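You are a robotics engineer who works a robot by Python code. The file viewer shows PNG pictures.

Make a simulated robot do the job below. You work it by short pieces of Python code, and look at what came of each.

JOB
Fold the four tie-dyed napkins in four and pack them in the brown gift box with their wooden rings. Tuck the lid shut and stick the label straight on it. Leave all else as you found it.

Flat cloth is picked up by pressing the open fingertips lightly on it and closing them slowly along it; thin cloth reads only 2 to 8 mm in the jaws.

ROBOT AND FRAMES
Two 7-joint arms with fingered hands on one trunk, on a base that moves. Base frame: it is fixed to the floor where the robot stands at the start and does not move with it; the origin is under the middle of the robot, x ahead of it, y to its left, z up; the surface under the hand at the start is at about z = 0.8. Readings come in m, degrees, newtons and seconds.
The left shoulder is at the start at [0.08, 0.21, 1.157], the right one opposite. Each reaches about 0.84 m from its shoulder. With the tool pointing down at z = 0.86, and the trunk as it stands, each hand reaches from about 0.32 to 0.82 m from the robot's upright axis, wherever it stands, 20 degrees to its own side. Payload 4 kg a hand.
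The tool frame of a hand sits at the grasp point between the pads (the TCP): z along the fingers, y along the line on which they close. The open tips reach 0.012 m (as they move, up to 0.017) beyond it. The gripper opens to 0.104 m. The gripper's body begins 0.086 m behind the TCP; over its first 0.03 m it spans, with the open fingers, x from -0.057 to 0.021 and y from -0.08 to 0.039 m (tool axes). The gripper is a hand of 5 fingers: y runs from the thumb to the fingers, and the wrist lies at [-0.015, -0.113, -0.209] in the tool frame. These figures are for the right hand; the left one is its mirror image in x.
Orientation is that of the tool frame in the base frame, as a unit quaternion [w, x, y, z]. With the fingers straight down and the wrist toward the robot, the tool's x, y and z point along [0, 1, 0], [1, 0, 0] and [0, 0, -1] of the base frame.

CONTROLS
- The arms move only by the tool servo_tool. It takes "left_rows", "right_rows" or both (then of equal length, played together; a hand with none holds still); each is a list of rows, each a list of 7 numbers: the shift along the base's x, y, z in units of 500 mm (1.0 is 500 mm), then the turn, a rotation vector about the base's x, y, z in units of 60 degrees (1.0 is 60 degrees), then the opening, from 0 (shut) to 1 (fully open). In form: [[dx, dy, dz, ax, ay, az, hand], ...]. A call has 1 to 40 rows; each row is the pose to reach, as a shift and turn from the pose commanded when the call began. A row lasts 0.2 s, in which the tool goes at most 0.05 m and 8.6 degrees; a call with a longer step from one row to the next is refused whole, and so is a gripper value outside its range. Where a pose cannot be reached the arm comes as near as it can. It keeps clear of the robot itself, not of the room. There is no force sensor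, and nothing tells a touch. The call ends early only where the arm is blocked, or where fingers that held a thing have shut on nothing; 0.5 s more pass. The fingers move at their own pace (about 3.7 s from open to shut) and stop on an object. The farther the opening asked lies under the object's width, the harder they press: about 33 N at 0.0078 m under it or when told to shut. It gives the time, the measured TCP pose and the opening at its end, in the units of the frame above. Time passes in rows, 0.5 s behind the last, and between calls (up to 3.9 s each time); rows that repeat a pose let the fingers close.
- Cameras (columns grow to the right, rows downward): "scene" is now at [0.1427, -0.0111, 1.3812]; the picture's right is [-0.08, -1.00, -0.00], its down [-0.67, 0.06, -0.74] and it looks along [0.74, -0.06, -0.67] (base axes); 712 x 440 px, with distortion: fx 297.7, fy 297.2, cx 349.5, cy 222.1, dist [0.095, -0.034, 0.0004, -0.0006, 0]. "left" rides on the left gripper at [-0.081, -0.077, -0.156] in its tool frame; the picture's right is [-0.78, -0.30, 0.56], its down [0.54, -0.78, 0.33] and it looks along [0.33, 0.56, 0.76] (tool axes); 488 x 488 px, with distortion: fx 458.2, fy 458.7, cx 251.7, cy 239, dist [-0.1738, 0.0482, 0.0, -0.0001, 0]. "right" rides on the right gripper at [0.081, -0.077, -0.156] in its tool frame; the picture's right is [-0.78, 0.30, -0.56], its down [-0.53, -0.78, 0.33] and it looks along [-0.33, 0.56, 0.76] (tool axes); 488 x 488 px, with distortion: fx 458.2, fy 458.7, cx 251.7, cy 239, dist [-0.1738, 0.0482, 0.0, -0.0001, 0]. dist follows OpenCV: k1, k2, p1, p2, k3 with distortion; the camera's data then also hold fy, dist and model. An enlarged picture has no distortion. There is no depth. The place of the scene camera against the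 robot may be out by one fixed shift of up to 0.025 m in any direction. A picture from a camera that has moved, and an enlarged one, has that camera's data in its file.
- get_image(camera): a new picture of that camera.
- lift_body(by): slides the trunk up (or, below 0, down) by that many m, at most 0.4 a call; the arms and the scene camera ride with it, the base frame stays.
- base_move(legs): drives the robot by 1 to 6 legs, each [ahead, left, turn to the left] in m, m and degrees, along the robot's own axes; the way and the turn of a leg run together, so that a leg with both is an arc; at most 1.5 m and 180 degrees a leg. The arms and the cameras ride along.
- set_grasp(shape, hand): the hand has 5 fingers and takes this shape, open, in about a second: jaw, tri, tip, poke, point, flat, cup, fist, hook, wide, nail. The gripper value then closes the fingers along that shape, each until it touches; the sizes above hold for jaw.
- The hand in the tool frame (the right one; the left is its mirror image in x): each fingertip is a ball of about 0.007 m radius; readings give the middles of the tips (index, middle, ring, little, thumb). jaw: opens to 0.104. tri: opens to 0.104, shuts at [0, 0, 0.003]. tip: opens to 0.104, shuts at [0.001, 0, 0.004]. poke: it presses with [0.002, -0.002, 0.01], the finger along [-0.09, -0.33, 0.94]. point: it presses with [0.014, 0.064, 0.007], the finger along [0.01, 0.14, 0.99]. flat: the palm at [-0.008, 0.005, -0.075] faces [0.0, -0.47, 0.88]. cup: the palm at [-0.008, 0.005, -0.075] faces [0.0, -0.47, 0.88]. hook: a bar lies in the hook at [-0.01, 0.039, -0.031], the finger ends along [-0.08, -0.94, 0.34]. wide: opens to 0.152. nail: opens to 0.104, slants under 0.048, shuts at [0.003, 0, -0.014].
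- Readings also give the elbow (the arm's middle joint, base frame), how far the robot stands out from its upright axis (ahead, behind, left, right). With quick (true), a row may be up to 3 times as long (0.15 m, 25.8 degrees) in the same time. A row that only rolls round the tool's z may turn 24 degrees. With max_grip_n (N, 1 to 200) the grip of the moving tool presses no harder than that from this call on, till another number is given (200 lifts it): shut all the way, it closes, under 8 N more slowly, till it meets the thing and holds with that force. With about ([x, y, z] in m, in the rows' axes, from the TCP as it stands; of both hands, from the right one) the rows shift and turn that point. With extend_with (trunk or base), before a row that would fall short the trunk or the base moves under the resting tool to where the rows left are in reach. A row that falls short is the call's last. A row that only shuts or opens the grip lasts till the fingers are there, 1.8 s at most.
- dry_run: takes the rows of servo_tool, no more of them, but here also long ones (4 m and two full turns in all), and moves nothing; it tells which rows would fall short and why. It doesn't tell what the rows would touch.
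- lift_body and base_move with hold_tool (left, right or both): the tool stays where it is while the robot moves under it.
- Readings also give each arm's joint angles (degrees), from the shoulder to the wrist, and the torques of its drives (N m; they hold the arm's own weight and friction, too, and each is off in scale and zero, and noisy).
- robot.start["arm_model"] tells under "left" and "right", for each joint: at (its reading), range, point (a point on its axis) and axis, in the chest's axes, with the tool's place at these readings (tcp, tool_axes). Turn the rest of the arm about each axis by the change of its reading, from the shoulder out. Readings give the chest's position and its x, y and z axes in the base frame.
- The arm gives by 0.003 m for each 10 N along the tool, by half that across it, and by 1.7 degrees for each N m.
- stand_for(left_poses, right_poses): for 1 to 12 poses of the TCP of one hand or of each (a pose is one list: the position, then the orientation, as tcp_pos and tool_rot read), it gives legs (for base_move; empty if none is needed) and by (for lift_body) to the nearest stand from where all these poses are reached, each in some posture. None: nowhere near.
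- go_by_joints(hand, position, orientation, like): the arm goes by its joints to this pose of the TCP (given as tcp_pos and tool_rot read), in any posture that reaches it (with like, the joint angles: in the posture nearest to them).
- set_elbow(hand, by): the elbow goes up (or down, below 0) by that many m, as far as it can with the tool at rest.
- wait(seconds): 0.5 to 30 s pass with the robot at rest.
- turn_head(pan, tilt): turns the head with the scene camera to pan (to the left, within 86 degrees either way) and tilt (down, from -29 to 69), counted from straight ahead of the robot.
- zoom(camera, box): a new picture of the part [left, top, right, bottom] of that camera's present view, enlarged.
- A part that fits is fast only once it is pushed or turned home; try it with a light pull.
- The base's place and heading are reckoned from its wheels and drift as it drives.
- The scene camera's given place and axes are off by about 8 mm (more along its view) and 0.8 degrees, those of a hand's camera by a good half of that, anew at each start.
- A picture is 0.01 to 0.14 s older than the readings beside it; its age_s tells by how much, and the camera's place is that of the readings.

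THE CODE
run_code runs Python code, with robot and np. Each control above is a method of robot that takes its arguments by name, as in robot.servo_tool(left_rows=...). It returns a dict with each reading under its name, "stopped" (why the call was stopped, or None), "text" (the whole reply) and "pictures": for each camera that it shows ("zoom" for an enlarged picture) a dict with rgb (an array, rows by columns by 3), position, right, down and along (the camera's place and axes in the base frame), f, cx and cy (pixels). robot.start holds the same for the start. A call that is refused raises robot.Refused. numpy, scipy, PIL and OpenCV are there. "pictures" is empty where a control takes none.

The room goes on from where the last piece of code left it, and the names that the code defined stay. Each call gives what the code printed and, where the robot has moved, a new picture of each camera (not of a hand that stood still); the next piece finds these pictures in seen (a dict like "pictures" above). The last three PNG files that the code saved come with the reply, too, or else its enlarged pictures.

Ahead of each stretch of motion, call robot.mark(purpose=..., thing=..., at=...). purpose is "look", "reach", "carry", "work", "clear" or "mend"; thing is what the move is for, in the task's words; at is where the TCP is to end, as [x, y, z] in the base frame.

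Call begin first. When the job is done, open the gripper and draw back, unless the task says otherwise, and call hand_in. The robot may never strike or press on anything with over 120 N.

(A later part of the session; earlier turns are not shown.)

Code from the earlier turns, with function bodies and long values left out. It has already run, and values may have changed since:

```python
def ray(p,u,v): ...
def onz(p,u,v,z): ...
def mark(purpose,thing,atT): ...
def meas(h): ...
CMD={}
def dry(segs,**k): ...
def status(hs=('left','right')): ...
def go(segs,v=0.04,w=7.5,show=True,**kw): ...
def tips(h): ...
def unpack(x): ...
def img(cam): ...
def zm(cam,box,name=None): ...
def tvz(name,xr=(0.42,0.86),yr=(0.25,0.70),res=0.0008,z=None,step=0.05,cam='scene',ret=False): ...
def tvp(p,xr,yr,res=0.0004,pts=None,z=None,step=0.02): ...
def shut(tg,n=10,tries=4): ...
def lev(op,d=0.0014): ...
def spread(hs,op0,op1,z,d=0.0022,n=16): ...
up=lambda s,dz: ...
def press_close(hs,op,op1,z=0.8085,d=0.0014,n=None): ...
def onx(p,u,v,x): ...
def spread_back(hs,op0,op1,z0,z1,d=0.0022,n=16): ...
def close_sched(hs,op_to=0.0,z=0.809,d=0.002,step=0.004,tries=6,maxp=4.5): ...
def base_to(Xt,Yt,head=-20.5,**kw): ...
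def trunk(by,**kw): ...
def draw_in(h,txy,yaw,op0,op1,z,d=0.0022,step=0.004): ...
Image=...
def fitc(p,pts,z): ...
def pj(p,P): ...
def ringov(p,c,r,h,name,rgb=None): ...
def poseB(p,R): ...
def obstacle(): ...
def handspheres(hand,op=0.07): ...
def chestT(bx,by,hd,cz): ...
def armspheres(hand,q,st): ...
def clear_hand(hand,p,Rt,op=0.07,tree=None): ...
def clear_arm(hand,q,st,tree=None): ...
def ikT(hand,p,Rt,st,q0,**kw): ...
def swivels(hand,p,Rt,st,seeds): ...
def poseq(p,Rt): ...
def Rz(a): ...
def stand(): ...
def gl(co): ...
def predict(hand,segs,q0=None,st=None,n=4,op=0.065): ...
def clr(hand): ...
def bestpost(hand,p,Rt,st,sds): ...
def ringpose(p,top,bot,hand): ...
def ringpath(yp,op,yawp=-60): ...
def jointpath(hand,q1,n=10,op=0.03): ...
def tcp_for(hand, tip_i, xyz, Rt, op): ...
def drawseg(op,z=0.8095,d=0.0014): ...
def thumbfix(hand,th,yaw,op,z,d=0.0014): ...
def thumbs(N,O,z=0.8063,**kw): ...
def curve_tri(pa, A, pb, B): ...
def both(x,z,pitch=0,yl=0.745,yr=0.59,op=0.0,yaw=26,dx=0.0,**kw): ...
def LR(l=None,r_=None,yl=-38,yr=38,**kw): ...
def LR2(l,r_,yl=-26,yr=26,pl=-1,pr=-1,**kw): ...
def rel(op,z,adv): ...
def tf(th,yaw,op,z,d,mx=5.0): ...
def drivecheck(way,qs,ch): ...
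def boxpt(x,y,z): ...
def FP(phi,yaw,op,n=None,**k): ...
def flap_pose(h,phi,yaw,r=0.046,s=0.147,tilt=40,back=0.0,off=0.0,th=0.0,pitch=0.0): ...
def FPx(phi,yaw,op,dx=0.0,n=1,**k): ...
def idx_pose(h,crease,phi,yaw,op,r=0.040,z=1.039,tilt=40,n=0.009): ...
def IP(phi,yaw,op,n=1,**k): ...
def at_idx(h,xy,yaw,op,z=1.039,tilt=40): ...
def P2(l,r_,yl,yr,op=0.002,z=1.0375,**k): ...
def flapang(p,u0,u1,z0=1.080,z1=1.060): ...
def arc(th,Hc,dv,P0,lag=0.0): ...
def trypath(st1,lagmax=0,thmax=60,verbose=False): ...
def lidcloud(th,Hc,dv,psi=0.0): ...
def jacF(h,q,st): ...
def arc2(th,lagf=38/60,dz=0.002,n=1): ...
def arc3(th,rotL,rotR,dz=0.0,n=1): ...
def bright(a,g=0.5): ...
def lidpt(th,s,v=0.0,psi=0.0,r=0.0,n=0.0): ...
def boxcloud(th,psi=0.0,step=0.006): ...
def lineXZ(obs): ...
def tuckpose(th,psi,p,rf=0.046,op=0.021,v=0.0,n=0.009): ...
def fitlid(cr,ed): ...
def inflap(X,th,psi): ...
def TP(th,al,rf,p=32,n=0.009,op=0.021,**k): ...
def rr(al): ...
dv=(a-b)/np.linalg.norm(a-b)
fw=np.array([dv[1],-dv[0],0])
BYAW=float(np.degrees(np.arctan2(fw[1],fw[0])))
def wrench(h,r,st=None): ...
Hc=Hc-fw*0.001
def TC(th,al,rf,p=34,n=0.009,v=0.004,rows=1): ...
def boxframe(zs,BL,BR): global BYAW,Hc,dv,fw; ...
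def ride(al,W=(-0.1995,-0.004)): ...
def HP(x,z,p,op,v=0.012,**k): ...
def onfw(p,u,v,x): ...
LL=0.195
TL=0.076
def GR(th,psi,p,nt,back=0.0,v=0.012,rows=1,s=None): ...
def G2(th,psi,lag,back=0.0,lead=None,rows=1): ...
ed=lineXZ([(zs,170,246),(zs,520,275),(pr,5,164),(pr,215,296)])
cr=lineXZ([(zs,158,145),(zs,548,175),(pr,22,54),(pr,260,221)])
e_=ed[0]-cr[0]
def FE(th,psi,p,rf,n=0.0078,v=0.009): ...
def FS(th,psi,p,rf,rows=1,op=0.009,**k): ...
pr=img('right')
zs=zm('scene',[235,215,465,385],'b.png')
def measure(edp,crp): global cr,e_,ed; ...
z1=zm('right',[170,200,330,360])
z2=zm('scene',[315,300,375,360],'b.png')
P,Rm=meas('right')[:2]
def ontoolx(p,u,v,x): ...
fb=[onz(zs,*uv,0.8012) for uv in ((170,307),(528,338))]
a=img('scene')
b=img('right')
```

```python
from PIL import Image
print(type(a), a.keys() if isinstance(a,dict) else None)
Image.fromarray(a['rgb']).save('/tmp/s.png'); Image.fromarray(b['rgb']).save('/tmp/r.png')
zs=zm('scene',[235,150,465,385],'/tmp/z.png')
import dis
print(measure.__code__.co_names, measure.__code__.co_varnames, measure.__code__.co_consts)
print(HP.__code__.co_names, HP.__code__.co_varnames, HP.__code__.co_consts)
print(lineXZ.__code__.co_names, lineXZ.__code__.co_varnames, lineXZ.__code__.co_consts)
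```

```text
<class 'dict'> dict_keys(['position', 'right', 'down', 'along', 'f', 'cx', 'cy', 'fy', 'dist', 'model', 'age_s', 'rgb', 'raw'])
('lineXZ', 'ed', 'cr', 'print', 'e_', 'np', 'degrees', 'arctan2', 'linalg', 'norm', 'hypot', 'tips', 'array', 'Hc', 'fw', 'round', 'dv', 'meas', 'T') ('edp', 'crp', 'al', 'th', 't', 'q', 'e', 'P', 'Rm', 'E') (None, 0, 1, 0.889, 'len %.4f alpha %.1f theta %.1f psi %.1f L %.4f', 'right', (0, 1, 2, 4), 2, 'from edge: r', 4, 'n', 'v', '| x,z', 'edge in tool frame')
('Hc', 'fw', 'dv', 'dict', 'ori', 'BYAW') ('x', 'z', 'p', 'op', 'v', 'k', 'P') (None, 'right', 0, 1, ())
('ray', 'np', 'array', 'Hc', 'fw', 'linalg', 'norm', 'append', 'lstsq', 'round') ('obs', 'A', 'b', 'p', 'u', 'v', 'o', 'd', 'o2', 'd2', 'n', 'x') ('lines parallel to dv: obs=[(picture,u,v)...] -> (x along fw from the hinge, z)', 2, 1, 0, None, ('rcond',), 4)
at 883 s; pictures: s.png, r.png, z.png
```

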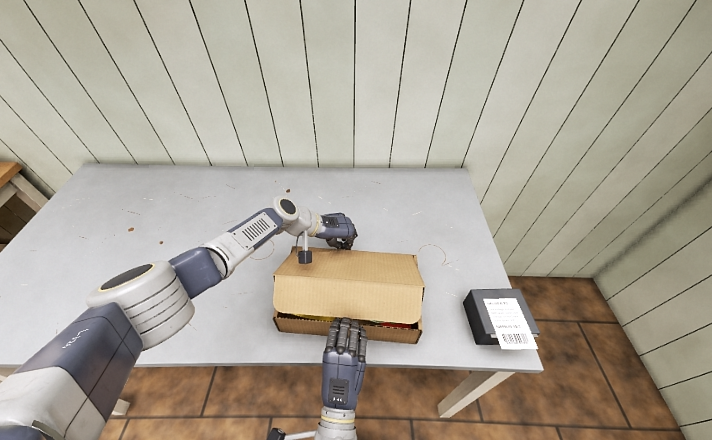

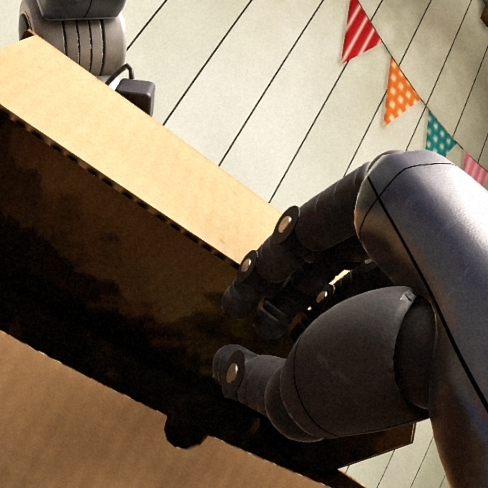

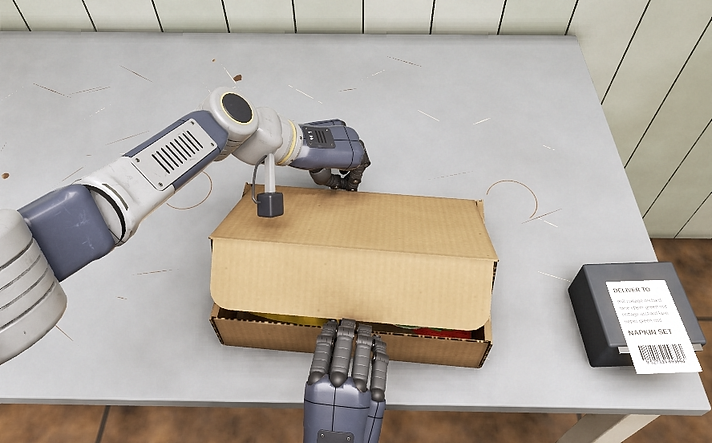

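```python
def edgeXZ(th,al,r=TL):
    t,a_=np.radians(th),np.radians(al)
    return np.array([-LL*np.sin(t)-r*np.sin(a_), 0.889+LL*np.cos(t)+r*np.cos(a_)])
def tcp_for(pt,p,yz):
    c,s=np.cos(np.radians(p)),np.sin(np.radians(p))
    return pt-yz[0]*np.array([c,s])-yz[1]*np.array([s,-c])
e0=edgeXZ(53.5,132.6); print(e0)
P0=CMD['right'][0] if isinstance(CMD['right'],(tuple,list)) else CMD['right']
print(CMD['right'])
t0=tcp_for(e0,70,(0.0244,0.0031)); print(t0, HP(t0[0],t0[1],70,0.009))
path=[(54.2,136,63),(55,140,57),(56,145,51),(57,150,45)]
segs=[]
for th,al,p in path:
    t=tcp_for(edgeXZ(th,al),p,(0.0244,0.0031)); print(th,al,p,edgeXZ(th,al).round(4),t.round(4))
    segs.append(HP(t[0],t[1],p,0.009,n=3))
d=dry(segs); print(d['text'][:400])
```

```text
[-0.2127  0.9535]
[array([0.5226, 0.1142, 0.9301]), array([[ 0.0991,  0.3403,  0.9351],
       [ 0.9951, -0.0339, -0.0932],
       [ 0.    ,  0.9397, -0.342 ]]), 0.009]
[-0.224   0.9317] {'right': ([np.float64(0.5237003808993614), np.float64(0.11382245111445591), np.float64(0.9316796322177627)], array([[ 0.0847,  0.3408,  0.9363],
       [ 0.9964, -0.029 , -0.0796],
       [ 0.    ,  0.9397, -0.342 ]]), 0.009)}
54.2 136 63 [-0.211   0.9484] [-0.2248  0.9281]
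55 140 57 [-0.2086  0.9426] [-0.2245  0.9239]
56 145 51 [-0.2053  0.9358] [-0.223   0.9188]
57 150 45 [-0.2015  0.9294] [-0.221   0.9143]
12 rows: every row is in reach
right fingertips at the last pose, as now bent (base frame): [[0.546, -0.078, 0.918], [0.538, -0.094, 0.918], [0.529, -0.108, 0.922], [0.517, -0.118, 0.932], [0.527, -0.076, 0.902]]
every row is in reach
right fingertips at the last pose, as now bent (base frame): [[0.546, -0.078, 0.918], [0.538, -0.094, 0.918], [0.529, -0.108, 0.922], [0.517, -0.118, 0.932], [0.527, -0.076, 0.902]]
at 883 s; pictures: scene
```

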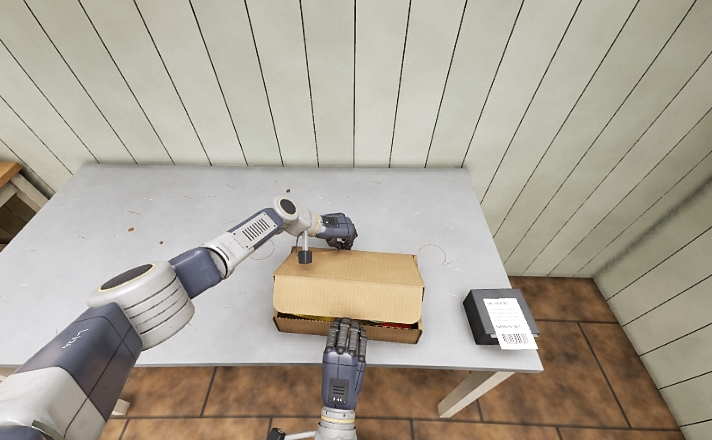

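```python
mark('work','tuck flap of the gift box lid',segs[-1]['right'][0])
r=go(segs); status()
zs=zm('scene',[235,215,465,385],'/tmp/z.png')
pr=img('right'); Image.fromarray(bright(pr['rgb'],0.6)).resize((976,976),Image.LANCZOS).save('/tmp/r.png')
```

```text
t 886.2 12 rows
  right T [0.5265 0.1132 0.915 ] err [-0.0001 -0.0004  0.0007] rot err [-0.   0.  -0.2] open 0.0078 q [-55.6, -6.9, -11.9, 81.8, -88.0, -71.5, 103.1] elb [ 0.184 -0.154  1.041]
  left T [0.763  0.1068 0.8769] err [0.0033 0.0013 0.0015] rot err [-0.2 -0.5  0.8] open 0.0 q [6.5, 58.1, -76.3, 25.2, 115.9, -44.2, -87.1] elb [0.459 0.362 1.174]
  right T [0.5265 0.1132 0.915 ] err [-0.0001 -0.0004  0.0007] rot err [-0.   0.  -0.2] open 0.0078 q [-55.6, -6.9, -11.9, 81.8, -88.0, -71.5, 103.1] elb [ 0.184 -0.154  1.041]
at 886 s; pictures: scene, right, z.png, r.png
```

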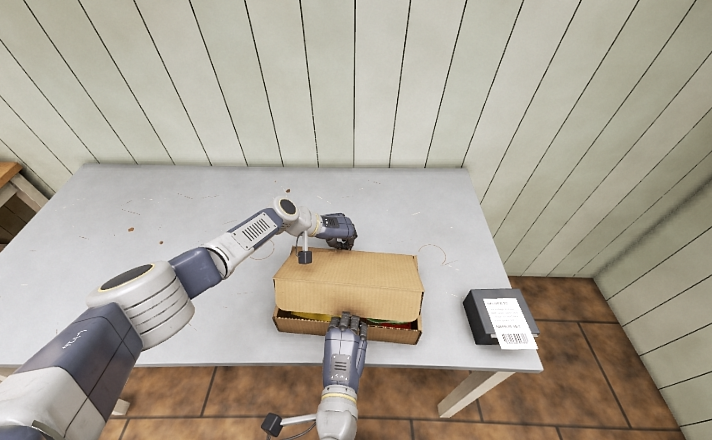

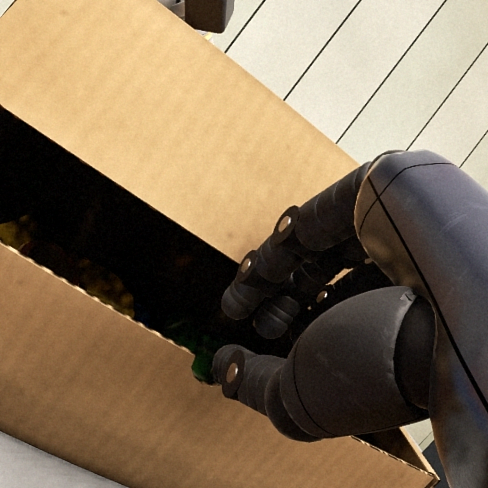

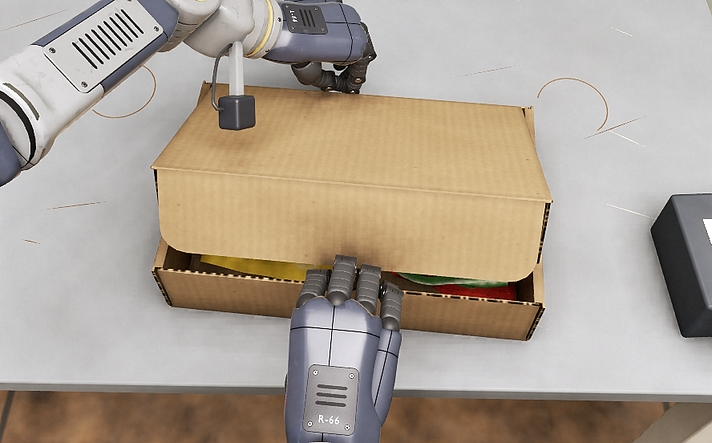

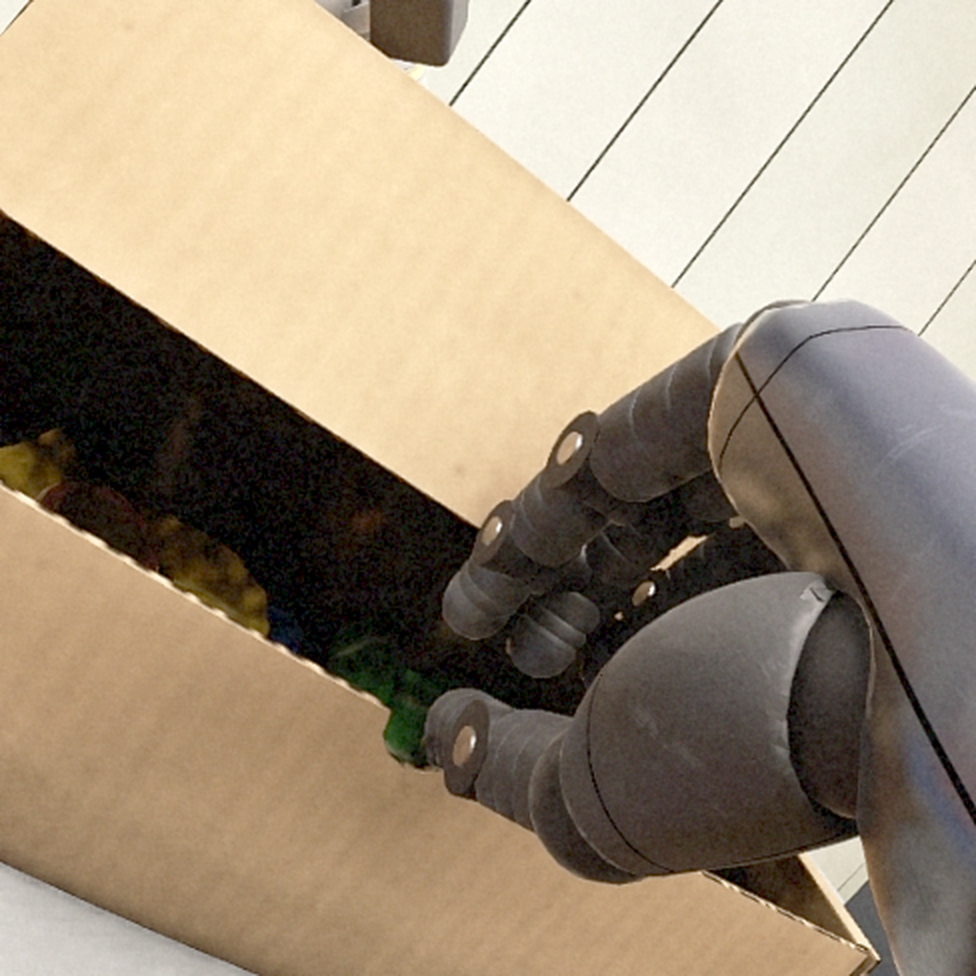

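```python
boxframe(zs,(204,82),(533,106))
print(Hc,BYAW)
measure([(pr,0.5,105),(pr,235,261),(zs,250,258),(zs,450,277)],[(pr,156,0),(pr,359,165),(zs,200,171),(zs,500,197)])
print('wall',lineXZ([(pr,0,243),(pr,185,350),(zs,200,273),(zs,480,300)]))
```

```text
hinge [0.7446 0.0824 0.889 ] -4.87 0.3372
[0.7446 0.0824 0.889 ] -4.871190758771125
(array([-0.2   ,  0.9306]), array([ 0.0001, -0.0001, -0.0007,  0.0007])) (array([-0.161 ,  0.9986]), array([ 0.0002, -0.0002, -0.0008,  0.0008]))
len 0.0784 alpha 150.2 theta 55.8 psi 94.4 L 0.1948
from edge: r 0.013 n 0.0029 v 0.0179 | x,z [-0.209   0.9207]
from edge: r 0.0133 n 0.0024 v 0.0016 | x,z [-0.2087  0.9202]
from edge: r 0.0115 n 0.0065 v -0.0162 | x,z [-0.2114  0.9238]
from edge: r 0.0365 n 0.0102 v 0.0117 | x,z [-0.227  0.904]
edge in tool frame [0.0001 0.0251 0.0031]
wall (array([-0.1976,  0.8829]), array([ 0.    , -0.    , -0.0011,  0.0011]))
at 886 s; pictures: none, as the robot has not moved
```

```python
DIPc=np.array([0.0232,-0.0041]); PIPc=np.array([0.0360,-0.0240]); TLo=0.078
dvec=PIPc-DIPc; BSW=np.degrees(np.arctan2(dvec[0],-dvec[1]))+np.degrees(np.arcsin(0.001/np.linalg.norm(dvec))); print('switch beta',BSW)
def tcp_roll(th,al,p,b0=75.):
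    be=p+180-al
    if be>=BSW: r=TLo-0.0075*np.radians(b0-be); c=DIPc; rad=0.0075
    else: r=TLo-0.0075*np.radians(b0-BSW)-np.linalg.norm(dvec)-0.0085*np.radians(BSW-be); c=PIPc; rad=0.0085
    a_=np.radians(al); nin=np.array([-np.cos(a_),-np.sin(a_)])
    return tcp_for(edgeXZ(th,al,r)-rad*nin,p,c),be,r
t,be,rr=tcp_roll(55.8,150.2,45); print(t,be,rr)
cur=CMD['right'][0]; curxz=np.array([(cur-Hc)[:2]@fw[:2],cur[2]]); print('cmd',curxz); OFF=curxz-t; print('OFF',OFF)
path=[(57,155,40),(58,160,35),(59.5,163.5,28),(61,166,22)]
segs=[]
for th,al,p in path:
    t,be,rr=tcp_roll(th,al,p); t=t+OFF; print(th,al,p,be,round(rr,4),edgeXZ(th,al,TLo).round(4),t.round(4))
    segs.append(HP(t[0],t[1],p,0.009,n=3))
d=dry(segs)
```

```text
switch beta 35.17201011800188
[-0.22    0.9154] 74.80000000000001 0.07797382006122008
cmd [-0.2199  0.9143]
OFF [ 0.0002 -0.001 ]
57 155 40 65 0.0767 [-0.1965  0.9245] [-0.2177  0.9098]
58 160 35 55 0.0754 [-0.192  0.919] [-0.2147  0.9064]
59.5 163.5 28 44.5 0.074 [-0.1902  0.9132] [-0.2146  0.9036]
61 166 22 36 0.0729 [-0.1894  0.9079] [-0.2152  0.9011]
12 rows: every row is in reach
right fingertips at the last pose, as now bent (base frame): [[0.551, -0.082, 0.901], [0.544, -0.097, 0.901], [0.535, -0.112, 0.905], [0.527, -0.123, 0.917], [0.527, -0.077, 0.893]]
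at 886 s; pictures: scene
```

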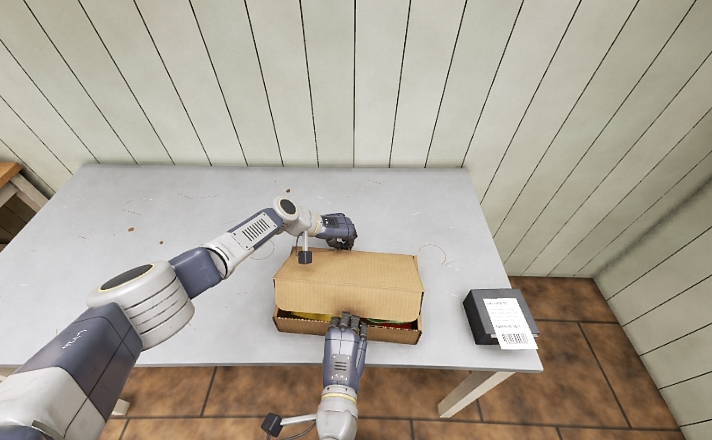

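```python
mark('work','tuck flap of the gift box lid',segs[-1]['right'][0])
r=go(segs); status()
zs=zm('scene',[235,215,465,385],'/tmp/z.png')
pr=img('right'); Image.fromarray(bright(pr['rgb'],0.6)).resize((976,976),Image.LANCZOS).save('/tmp/r.png')
```

```text
t 889.1 12 rows
  right T [0.5311 0.1122 0.901 ] err [-0.0001 -0.0004 -0.0001] rot err [0.1 0.1 0.2] open 0.008 q [-49.8, -4.7, -8.1, 93.5, -57.0, -66.2, 76.1] elb [ 0.185 -0.142  1.039]
  left T [0.763  0.1069 0.8769] err [0.0033 0.0014 0.0015] rot err [-0.2 -0.6  0.8] open 0.0 q [6.5, 58.1, -76.3, 25.2, 115.8, -44.2, -87.1] elb [0.459 0.362 1.174]
  right T [0.5311 0.1122 0.901 ] err [-0.0001 -0.0004 -0.0001] rot err [0.1 0.1 0.2] open 0.008 q [-49.8, -4.7, -8.1, 93.5, -57.0, -66.2, 76.1] elb [ 0.185 -0.142  1.039]
at 889 s; pictures: scene, right, z.png, r.png
```

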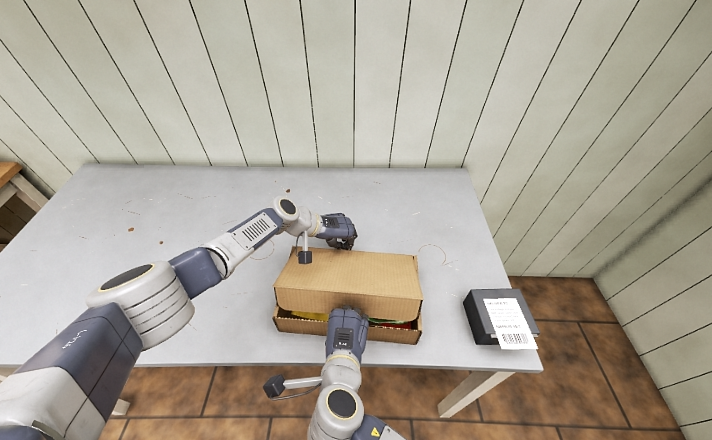

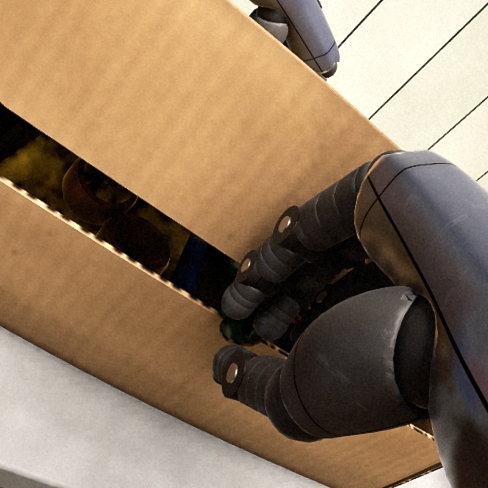

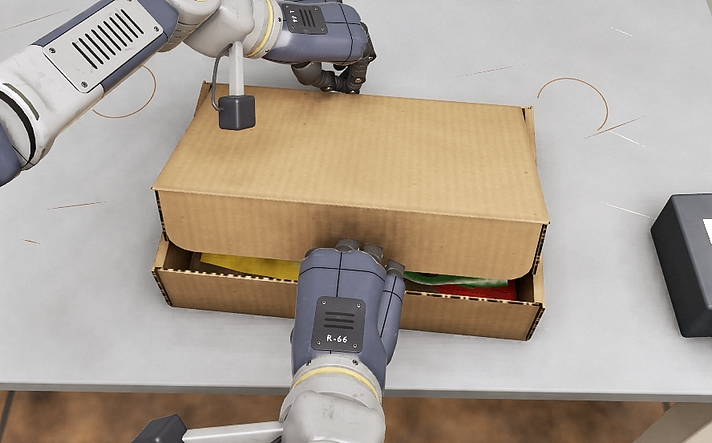

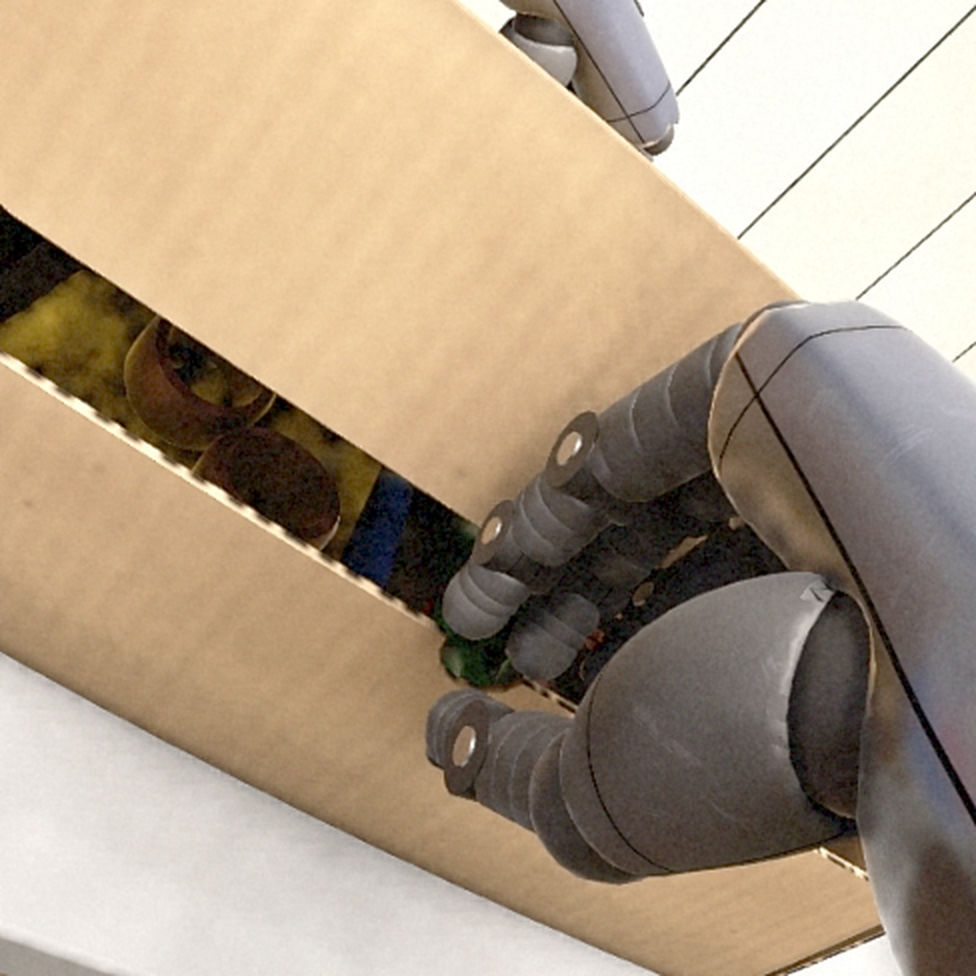

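```python
measure([(pr,20,114.5),(pr,235,262),(zs,240,258.5),(zs,470,278.5)],[(pr,228,0),(pr,399,149),(zs,200,192),(zs,500,218.5)])
print('wall',lineXZ([(pr,0,182),(pr,205,310),(zs,200,273),(zs,480,300)]))
zl=zm('scene',[265,290,305,340],'/tmp/zl.png'); zr=zm('scene',[395,295,435,345],'/tmp/zr.png')
```

```text
(array([-0.1914,  0.9089]), array([-0.0005,  0.0005, -0.0001,  0.0001])) (array([-0.1715,  0.9835]), array([ 0.0001, -0.0001, -0.0008,  0.0008]))
len 0.0772 alpha 165.1 theta 61.1 psi 103.9 L 0.1958
from edge: r 0.0097 n 0.0094 v 0.0174 | x,z [-0.203  0.902]
from edge: r 0.0097 n 0.0101 v -0.0003 | x,z [-0.2036  0.9021]
from edge: r 0.0063 n 0.0111 v -0.0167 | x,z [-0.2037  0.9057]
from edge: r 0.0236 n 0.0295 v 0.0111 | x,z [-0.226   0.8937]
edge in tool frame [-0.0001  0.0251  0.0016]
wall (array([-0.197 ,  0.8812]), array([ 0.    , -0.    , -0.0011,  0.0011]))
at 889 s; pictures: zl.png, zr.png
```

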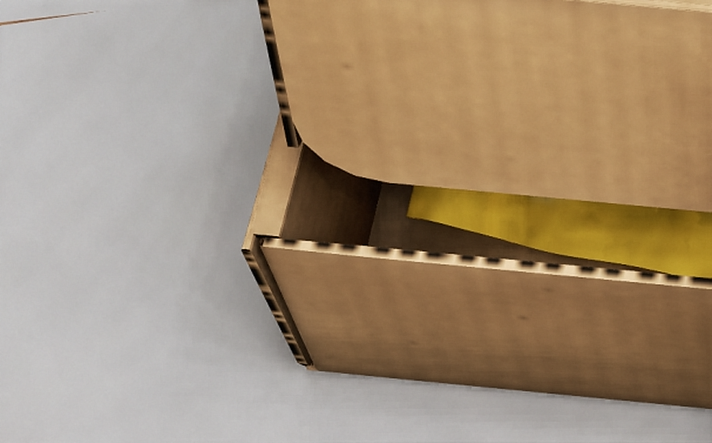

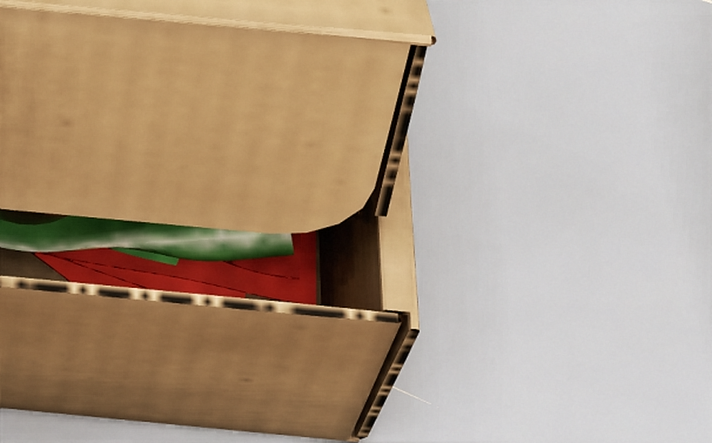

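```python
path=[(62.5,168,18),(64,170,14),(65.5,171.5,11)]
segs=[]
for th,al,p in path:
    t,be,rr=tcp_roll(th,al,p); t=t+OFF+np.array([0.001,0]); print(th,al,p,be,round(rr,4),edgeXZ(th,al,TLo).round(4),t.round(4))
    segs.append(HP(t[0],t[1],p,0.009,n=3))
d=dry(segs)
if 'every row' in d['text']:
    mark('work','tuck flap of the gift box lid',segs[-1]['right'][0])
    r=go(segs); status()
    zs=zm('scene',[235,215,465,385],'/tmp/z.png')
    pr=img('right'); Image.fromarray(bright(pr['rgb'],0.7)).resize((976,976),Image.LANCZOS).save('/tmp/r.png')
```

```text
62.5 168 18 30 0.0484 [-0.1892  0.9027] [-0.217   0.8985]
64 170 14 24 0.0475 [-0.1888  0.8977] [-0.2198  0.8962]
65.5 171.5 11 19.5 0.0468 [-0.189   0.8927] [-0.2223  0.8934]
9 rows: every row is in reach
right fingertips at the last pose, as now bent (base frame): [[0.545, -0.078, 0.891], [0.537, -0.093, 0.892], [0.53, -0.109, 0.895], [0.523, -0.121, 0.907], [0.52, -0.073, 0.887]]
t 891.4 9 rows
  right T [0.5237 0.1137 0.8944] err [-0.0004  0.0005  0.001 ] rot err [-0.  -0.6  0.3] open 0.008 q [-47.6, -2.0, -6.4, 95.8, -43.4, -69.7, 65.3] elb [ 0.193 -0.131  1.037]
  left T [0.7632 0.1068 0.8771] err [0.0035 0.0013 0.0017] rot err [-0.2 -0.6  0.9] open 0.0 q [6.5, 58.2, -76.2, 25.1, 115.9, -44.1, -87.2] elb [0.46  0.361 1.174]
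  right T [0.5237 0.1137 0.8944] err [-0.0004  0.0005  0.001 ] rot err [-0.  -0.6  0.3] open 0.008 q [-47.6, -2.0, -6.4, 95.8, -43.4, -69.7, 65.3] elb [ 0.193 -0.131  1.037]
at 891 s; pictures: scene, right, z.png, r.png
```

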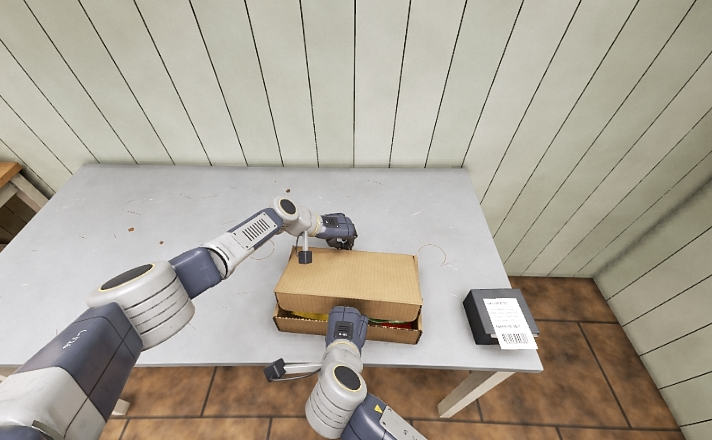

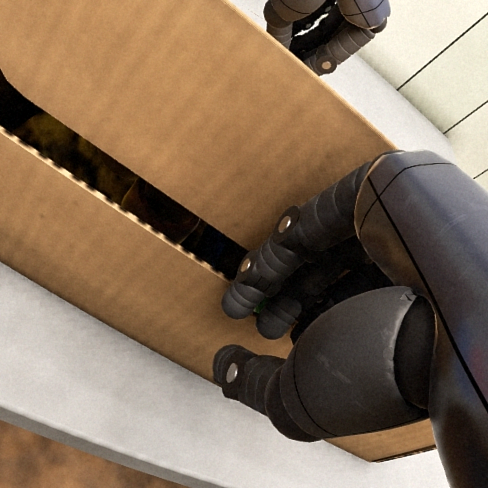

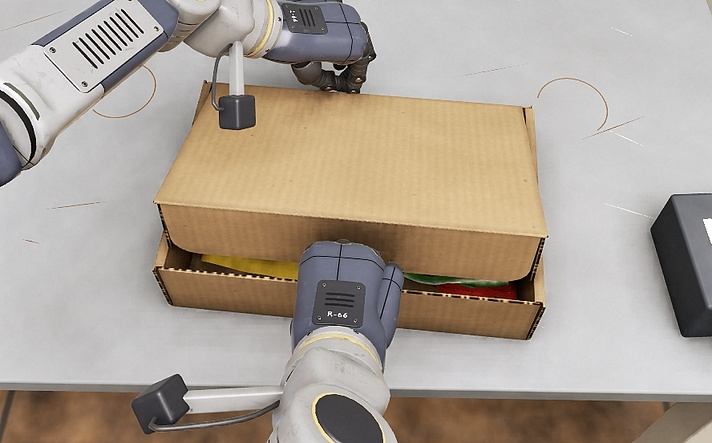

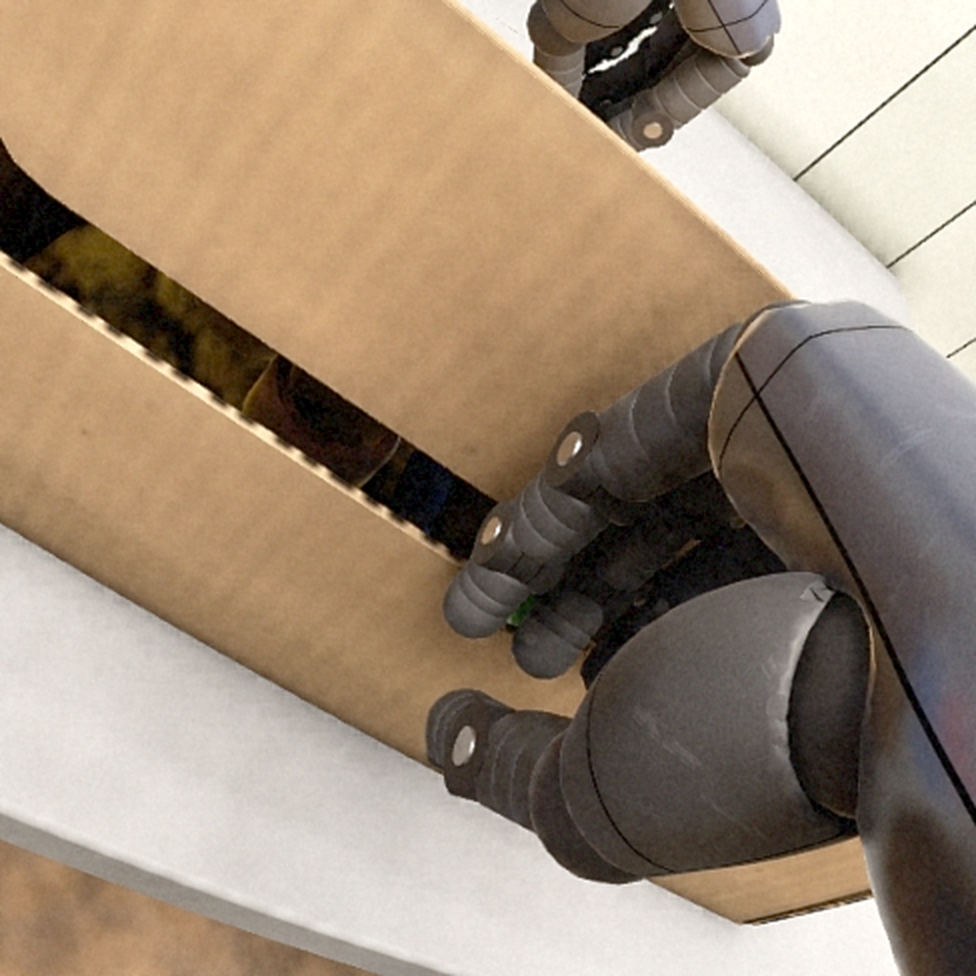

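```python
measure([(pr,40,108),(pr,245,250),(zs,240,257.5),(zs,470,278)],[(pr,225,0),(pr,397,149),(zs,200,207),(zs,500,234)])
print('wall',lineXZ([(pr,0,130.5),(pr,225,281),(zs,200,273),(zs,480,300)]))
```

```text
(array([-0.1843,  0.8934]), array([-0.0002,  0.0002, -0.0003,  0.0003])) (array([-0.1794,  0.9728]), array([ 0.0002, -0.0002, -0.0009,  0.0009]))
len 0.0796 alpha 176.5 theta 65.0 psi 111.5 L 0.1980
from edge: r 0.0019 n 0.0261 v 0.0183 | x,z [-0.2105  0.8931]
from edge: r 0.0024 n 0.026 v 0.0005 | x,z [-0.2104  0.8926]
from edge: r -0.002 n 0.0264 v -0.0158 | x,z [-0.2105  0.897 ]
from edge: r 0.0074 n 0.05 v 0.0119 | x,z [-0.2347  0.8891]
edge in tool frame [-0.0002  0.0375  0.0087]
wall (array([-0.1987,  0.8852]), array([-0.0004,  0.0005, -0.0011,  0.0011]))
at 891 s; pictures: none, as the robot has not moved
```

```python
cur=CMD['right'][0]; curxz=np.array([(cur-Hc)[:2]@fw[:2],cur[2]]); c0=edgeXZ(65,176.5,0.048)
segs=[]
for th,al in [(66.5,176.2),(68,175.6),(70,173.8),(71.5,171.8)]:
    t=curxz+edgeXZ(th,al,0.048)-c0; print(th,al,edgeXZ(th,al,TLo).round(4),t.round(4))
    segs.append(HP(t[0],t[1],11,0.009,n=2))
segs.append(HP(t[0]-0.006,t[1]-0.001,11,0.009,n=2))
segs.append(HP(t[0]-0.014,t[1]+0.002,11,0.009,n=2))
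d=dry(segs)
if 'every row' in d['text']:
    mark('work','tuck flap of the gift box lid',segs[-1]['right'][0])
    r=go(segs); status()
    zs=zm('scene',[235,215,465,385],'/tmp/z.png')
```

```text
66.5 176.2 [-0.184   0.8889] [-0.2247  0.8887]
68 175.6 [-0.1868  0.8843] [-0.2272  0.8841]
70 173.8 [-0.1917  0.8782] [-0.2311  0.8778]
71.5 171.8 [-0.196   0.8737] [-0.2344  0.8732]
12 rows: every row is in reach
right fingertips at the last pose, as now bent (base frame): [[0.521, -0.067, 0.873], [0.514, -0.084, 0.873], [0.506, -0.098, 0.877], [0.5, -0.11, 0.889], [0.496, -0.062, 0.869]]
t 894.2 12 rows
  right T [0.4994 0.1146 0.8747] err [ 0.0013 -0.0008 -0.0005] rot err [-0.   0.   0.3] open 0.008 q [-49.1, -4.7, -8.7, 94.6, -45.4, -69.9, 70.8] elb [ 0.185 -0.142  1.039]
  left T [0.7615 0.1056 0.8765] err [0.0018 0.0001 0.0011] rot err [-0.2 -0.3  0.7] open 0.0 q [6.6, 58.1, -76.4, 25.5, 115.8, -44.2, -86.9] elb [0.459 0.362 1.174]
  right T [0.4994 0.1146 0.8747] err [ 0.0013 -0.0008 -0.0005] rot err [-0.   0.   0.3] open 0.008 q [-49.1, -4.7, -8.7, 94.6, -45.4, -69.9, 70.8] elb [ 0.185 -0.142  1.039]
at 894 s; pictures: scene, right, z.png
```

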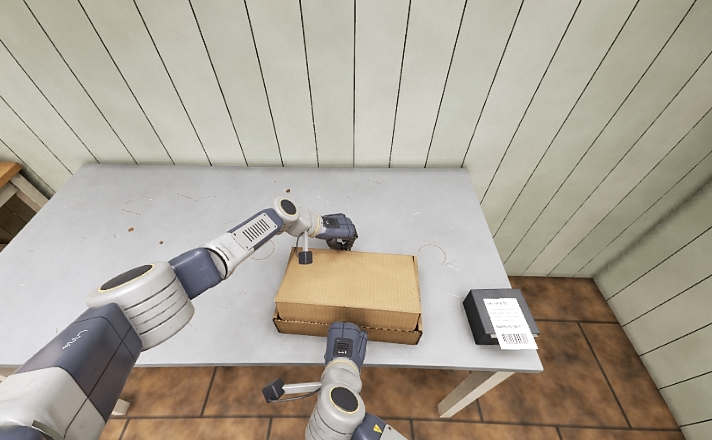

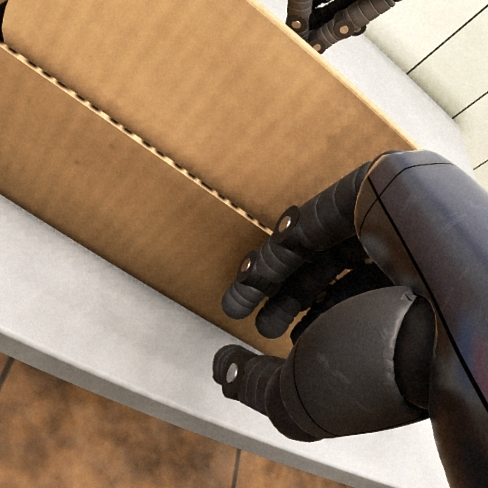

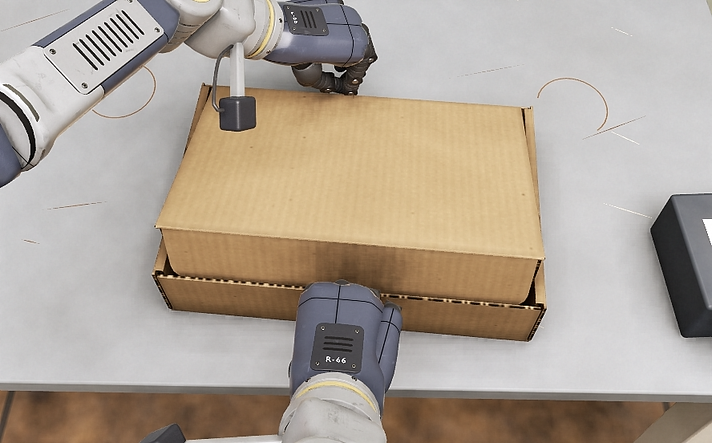

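```python
def lidpress(th,s=0.176):
    t=np.radians(th); x=-s*np.sin(t); z=0.889+s*np.cos(t)+0.002
    return x+0.0127, z+0.0102     # thumb tip on the lid, fingers straight down
segs=[HP(-0.250,0.925,9,0.009),HP(-0.240,0.965,6,0.009),HP(-0.215,0.982,3,0.009),HP(-0.175,0.982,0,0.009)]
x,z=lidpress(71.5); segs.append(HP(x,z+0.008,0,0.009,n=2))
for th in (73,77,81,85,88,89.7):
    x,z=lidpress(th); print(th,round(x,4),round(z,4)); segs.append(HP(x,z,0,0.009,n=2))
d=dry(segs)
if 'every row' in d['text']:
    mark('work','press the gift box lid shut',segs[-1]['right'][0])
    r=go(segs); status()
    zs=zm('scene',[235,215,465,385],'/tmp/z.png')
```

```text
73 -0.1556 0.9527
77 -0.1588 0.9408
81 -0.1611 0.9287
85 -0.1626 0.9165
88 -0.1632 0.9073
89.7 -0.1633 0.9021
20 rows: every row is in reach
right fingertips at the last pose, as now bent (base frame): [[0.598, -0.104, 0.897], [0.59, -0.119, 0.897], [0.583, -0.134, 0.901], [0.579, -0.148, 0.914], [0.573, -0.098, 0.898]]
t 898.4 20 rows
  right T [0.5839 0.1073 0.902 ] err [ 0.0009 -0.0009 -0.0001] rot err [-0.3  0.4 -0.1] open 0.0091 q [-41.7, 11.5, 2.9, 89.0, -26.4, -73.9, 45.1] elb [ 0.241 -0.079  1.038]
  left T [0.7614 0.1055 0.8764] err [0.0017 0.     0.001 ] rot err [-0.2 -0.3  0.6] open 0.0 q [6.7, 58.0, -76.4, 25.6, 115.7, -44.2, -86.9] elb [0.459 0.362 1.174]
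  right T [0.5839 0.1073 0.902 ] err [ 0.0009 -0.0009 -0.0001] rot err [-0.3  0.4 -0.1] open 0.0091 q [-41.7, 11.5, 2.9, 89.0, -26.4, -73.9, 45.1] elb [ 0.241 -0.079  1.038]
at 898 s; pictures: scene, right, z.png
```

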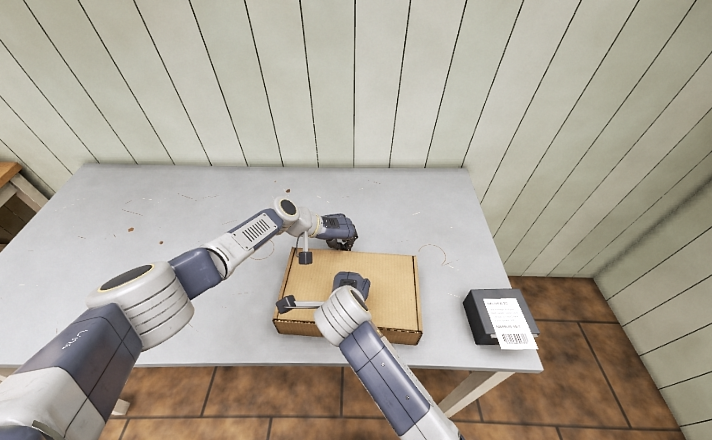

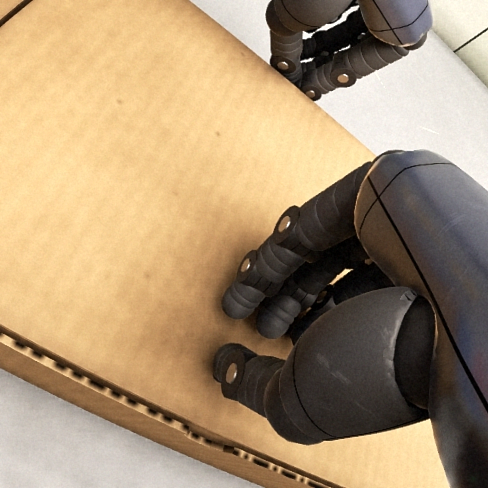

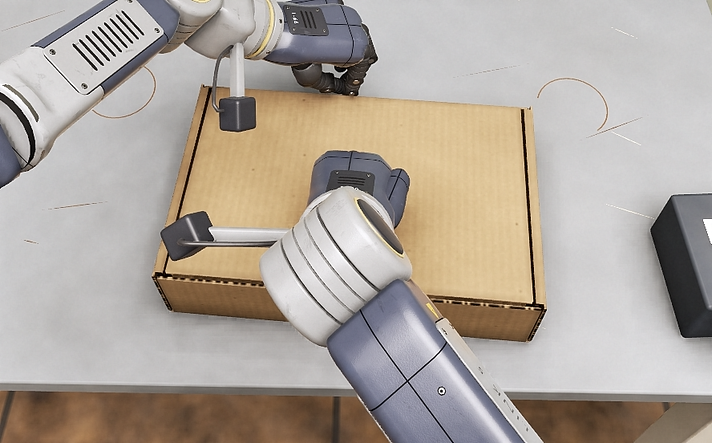

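```python
zl=zm('scene',[262,295,302,345],'/tmp/zl.png'); zr=zm('scene',[395,305,435,352],'/tmp/zr.png')
zh=zm('right',[0,300,300,488],'/tmp/zh.png')
print(tips('right'))
```

```text
[[0.5961 0.112  0.8982]
 [0.5943 0.0942 0.8974]
 [0.5938 0.078  0.9022]
 [0.5943 0.0647 0.9147]
 [0.5712 0.1079 0.8993]]
at 898 s; pictures: zl.png, zr.png, zh.png
```

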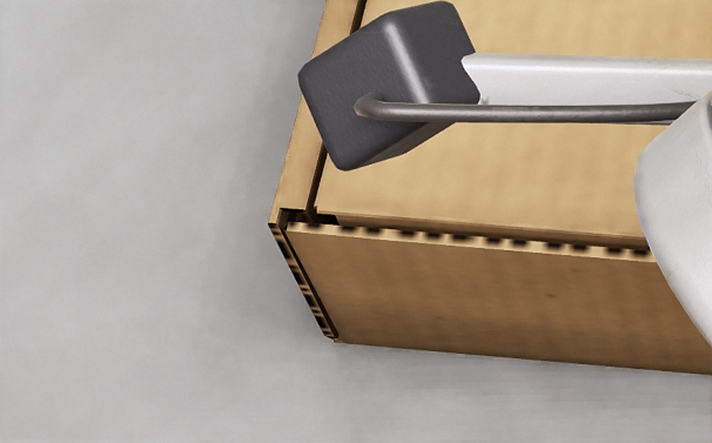

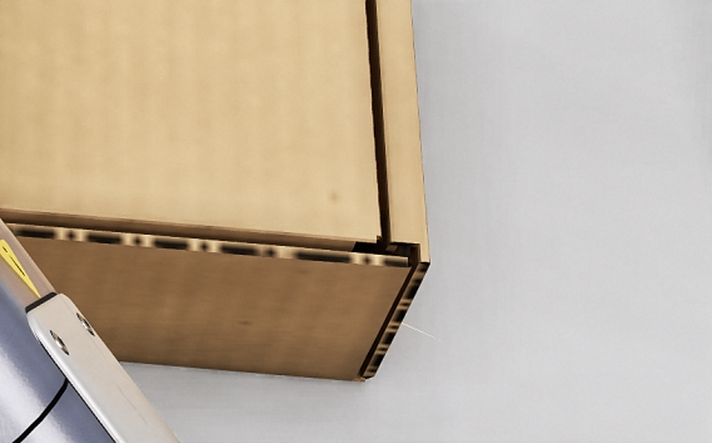

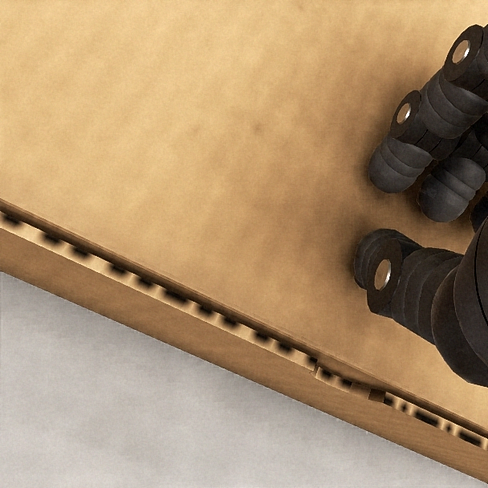

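```python
segs=[HP(-0.1633,0.8988,0,0.009,n=2),HP(-0.1633,0.8988,0,0.009,n=1)]
mark('work','press the gift box lid shut',segs[-1]['right'][0])
r=go(segs); print(tips('right')); print(r['text'][:1500])
zl=zm('scene',[262,295,302,345],'/tmp/zl.png'); zr=zm('scene',[395,305,435,352],'/tmp/zr.png')
zh=zm('right',[0,300,300,488],'/tmp/zh.png')
```

```text
t 899.1 3 rows
  right T [0.584  0.1075 0.8985] err [ 0.0011 -0.0006 -0.0003] rot err [-0.3  0.2 -0.1] open 0.0093 q [-41.7, 11.3, 2.9, 88.5, -26.5, -73.2, 45.4] elb [ 0.24  -0.08   1.038]
[[0.5954 0.1125 0.8945]
 [0.5944 0.0945 0.8939]
 [0.5939 0.0783 0.8987]
 [0.5944 0.0649 0.9112]
 [0.5713 0.1081 0.8957]]
time_s: 899.1
left_tcp_pos: [0.75, -0.1678, 0.8764]
left_tool_rot: [0.091, 0.994, -0.039, 0.042]
left_opening: 0.0
left_shape: jaw
left_fingertips: [[-0.0074, 0.0022, 0.0044], [0.0106, 0.005, 0.0037], [0.028, 0.0029, -0.0012], [0.0423, 0.0048, -0.0116], [0.003, -0.003, -0.0005]]
left_joint angles: [6.7, 58.0, -76.4, 25.6, 115.7, -44.1, -86.9]
left_joint torques: [0.54, 16.34, 2.13, 4.36, 0.62, 0.18, -0.01]
left_elbow: [0.557, 0.178, 1.174]
right_tcp_pos: [0.5847, -0.1038, 0.8985]
right_tool_rot: [0.0, 0.846, 0.534, -0.003]
right_opening: 0.0093
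right_shape: jaw
right_fingertips: [[0.0059, 0.0109, 0.0039], [-0.0121, 0.0115, 0.0046], [-0.0283, 0.0124, -0.0001], [-0.0416, 0.014, -0.0125], [-0.0005, -0.0127, 0.0028]]
right_joint angles: [-41.7, 11.3, 2.9, 88.5, -26.5, -73.2, 45.4]
right_joint torques: [0.28, 7.04, -1.58, 5.19, -0.31, 0.57, 0.06]
right_elbow: [0.197, -0.159, 1.038]
right joints allow a turn about the tool's z of: [80.0, -210.0]
trunk travel left (down, up): [-0.711, 0.129]
robot x, y, heading: [0.155, 0.0508, -20.3]
stands out: [0.69, 0.27, 0.33, 0.3]
chest position: [0.1621, 0.0498, 1.3364]
chest axes: [[0.937, -0.3493, -0.0025], [0.3493, 0.937, -0.0002], [0.0024, -0.0007, 1.0]]
head pan, tilt: [0.0, 50.1]
at 899 s; pictures: scene, right, zl.png, zr.png, zh.png
```

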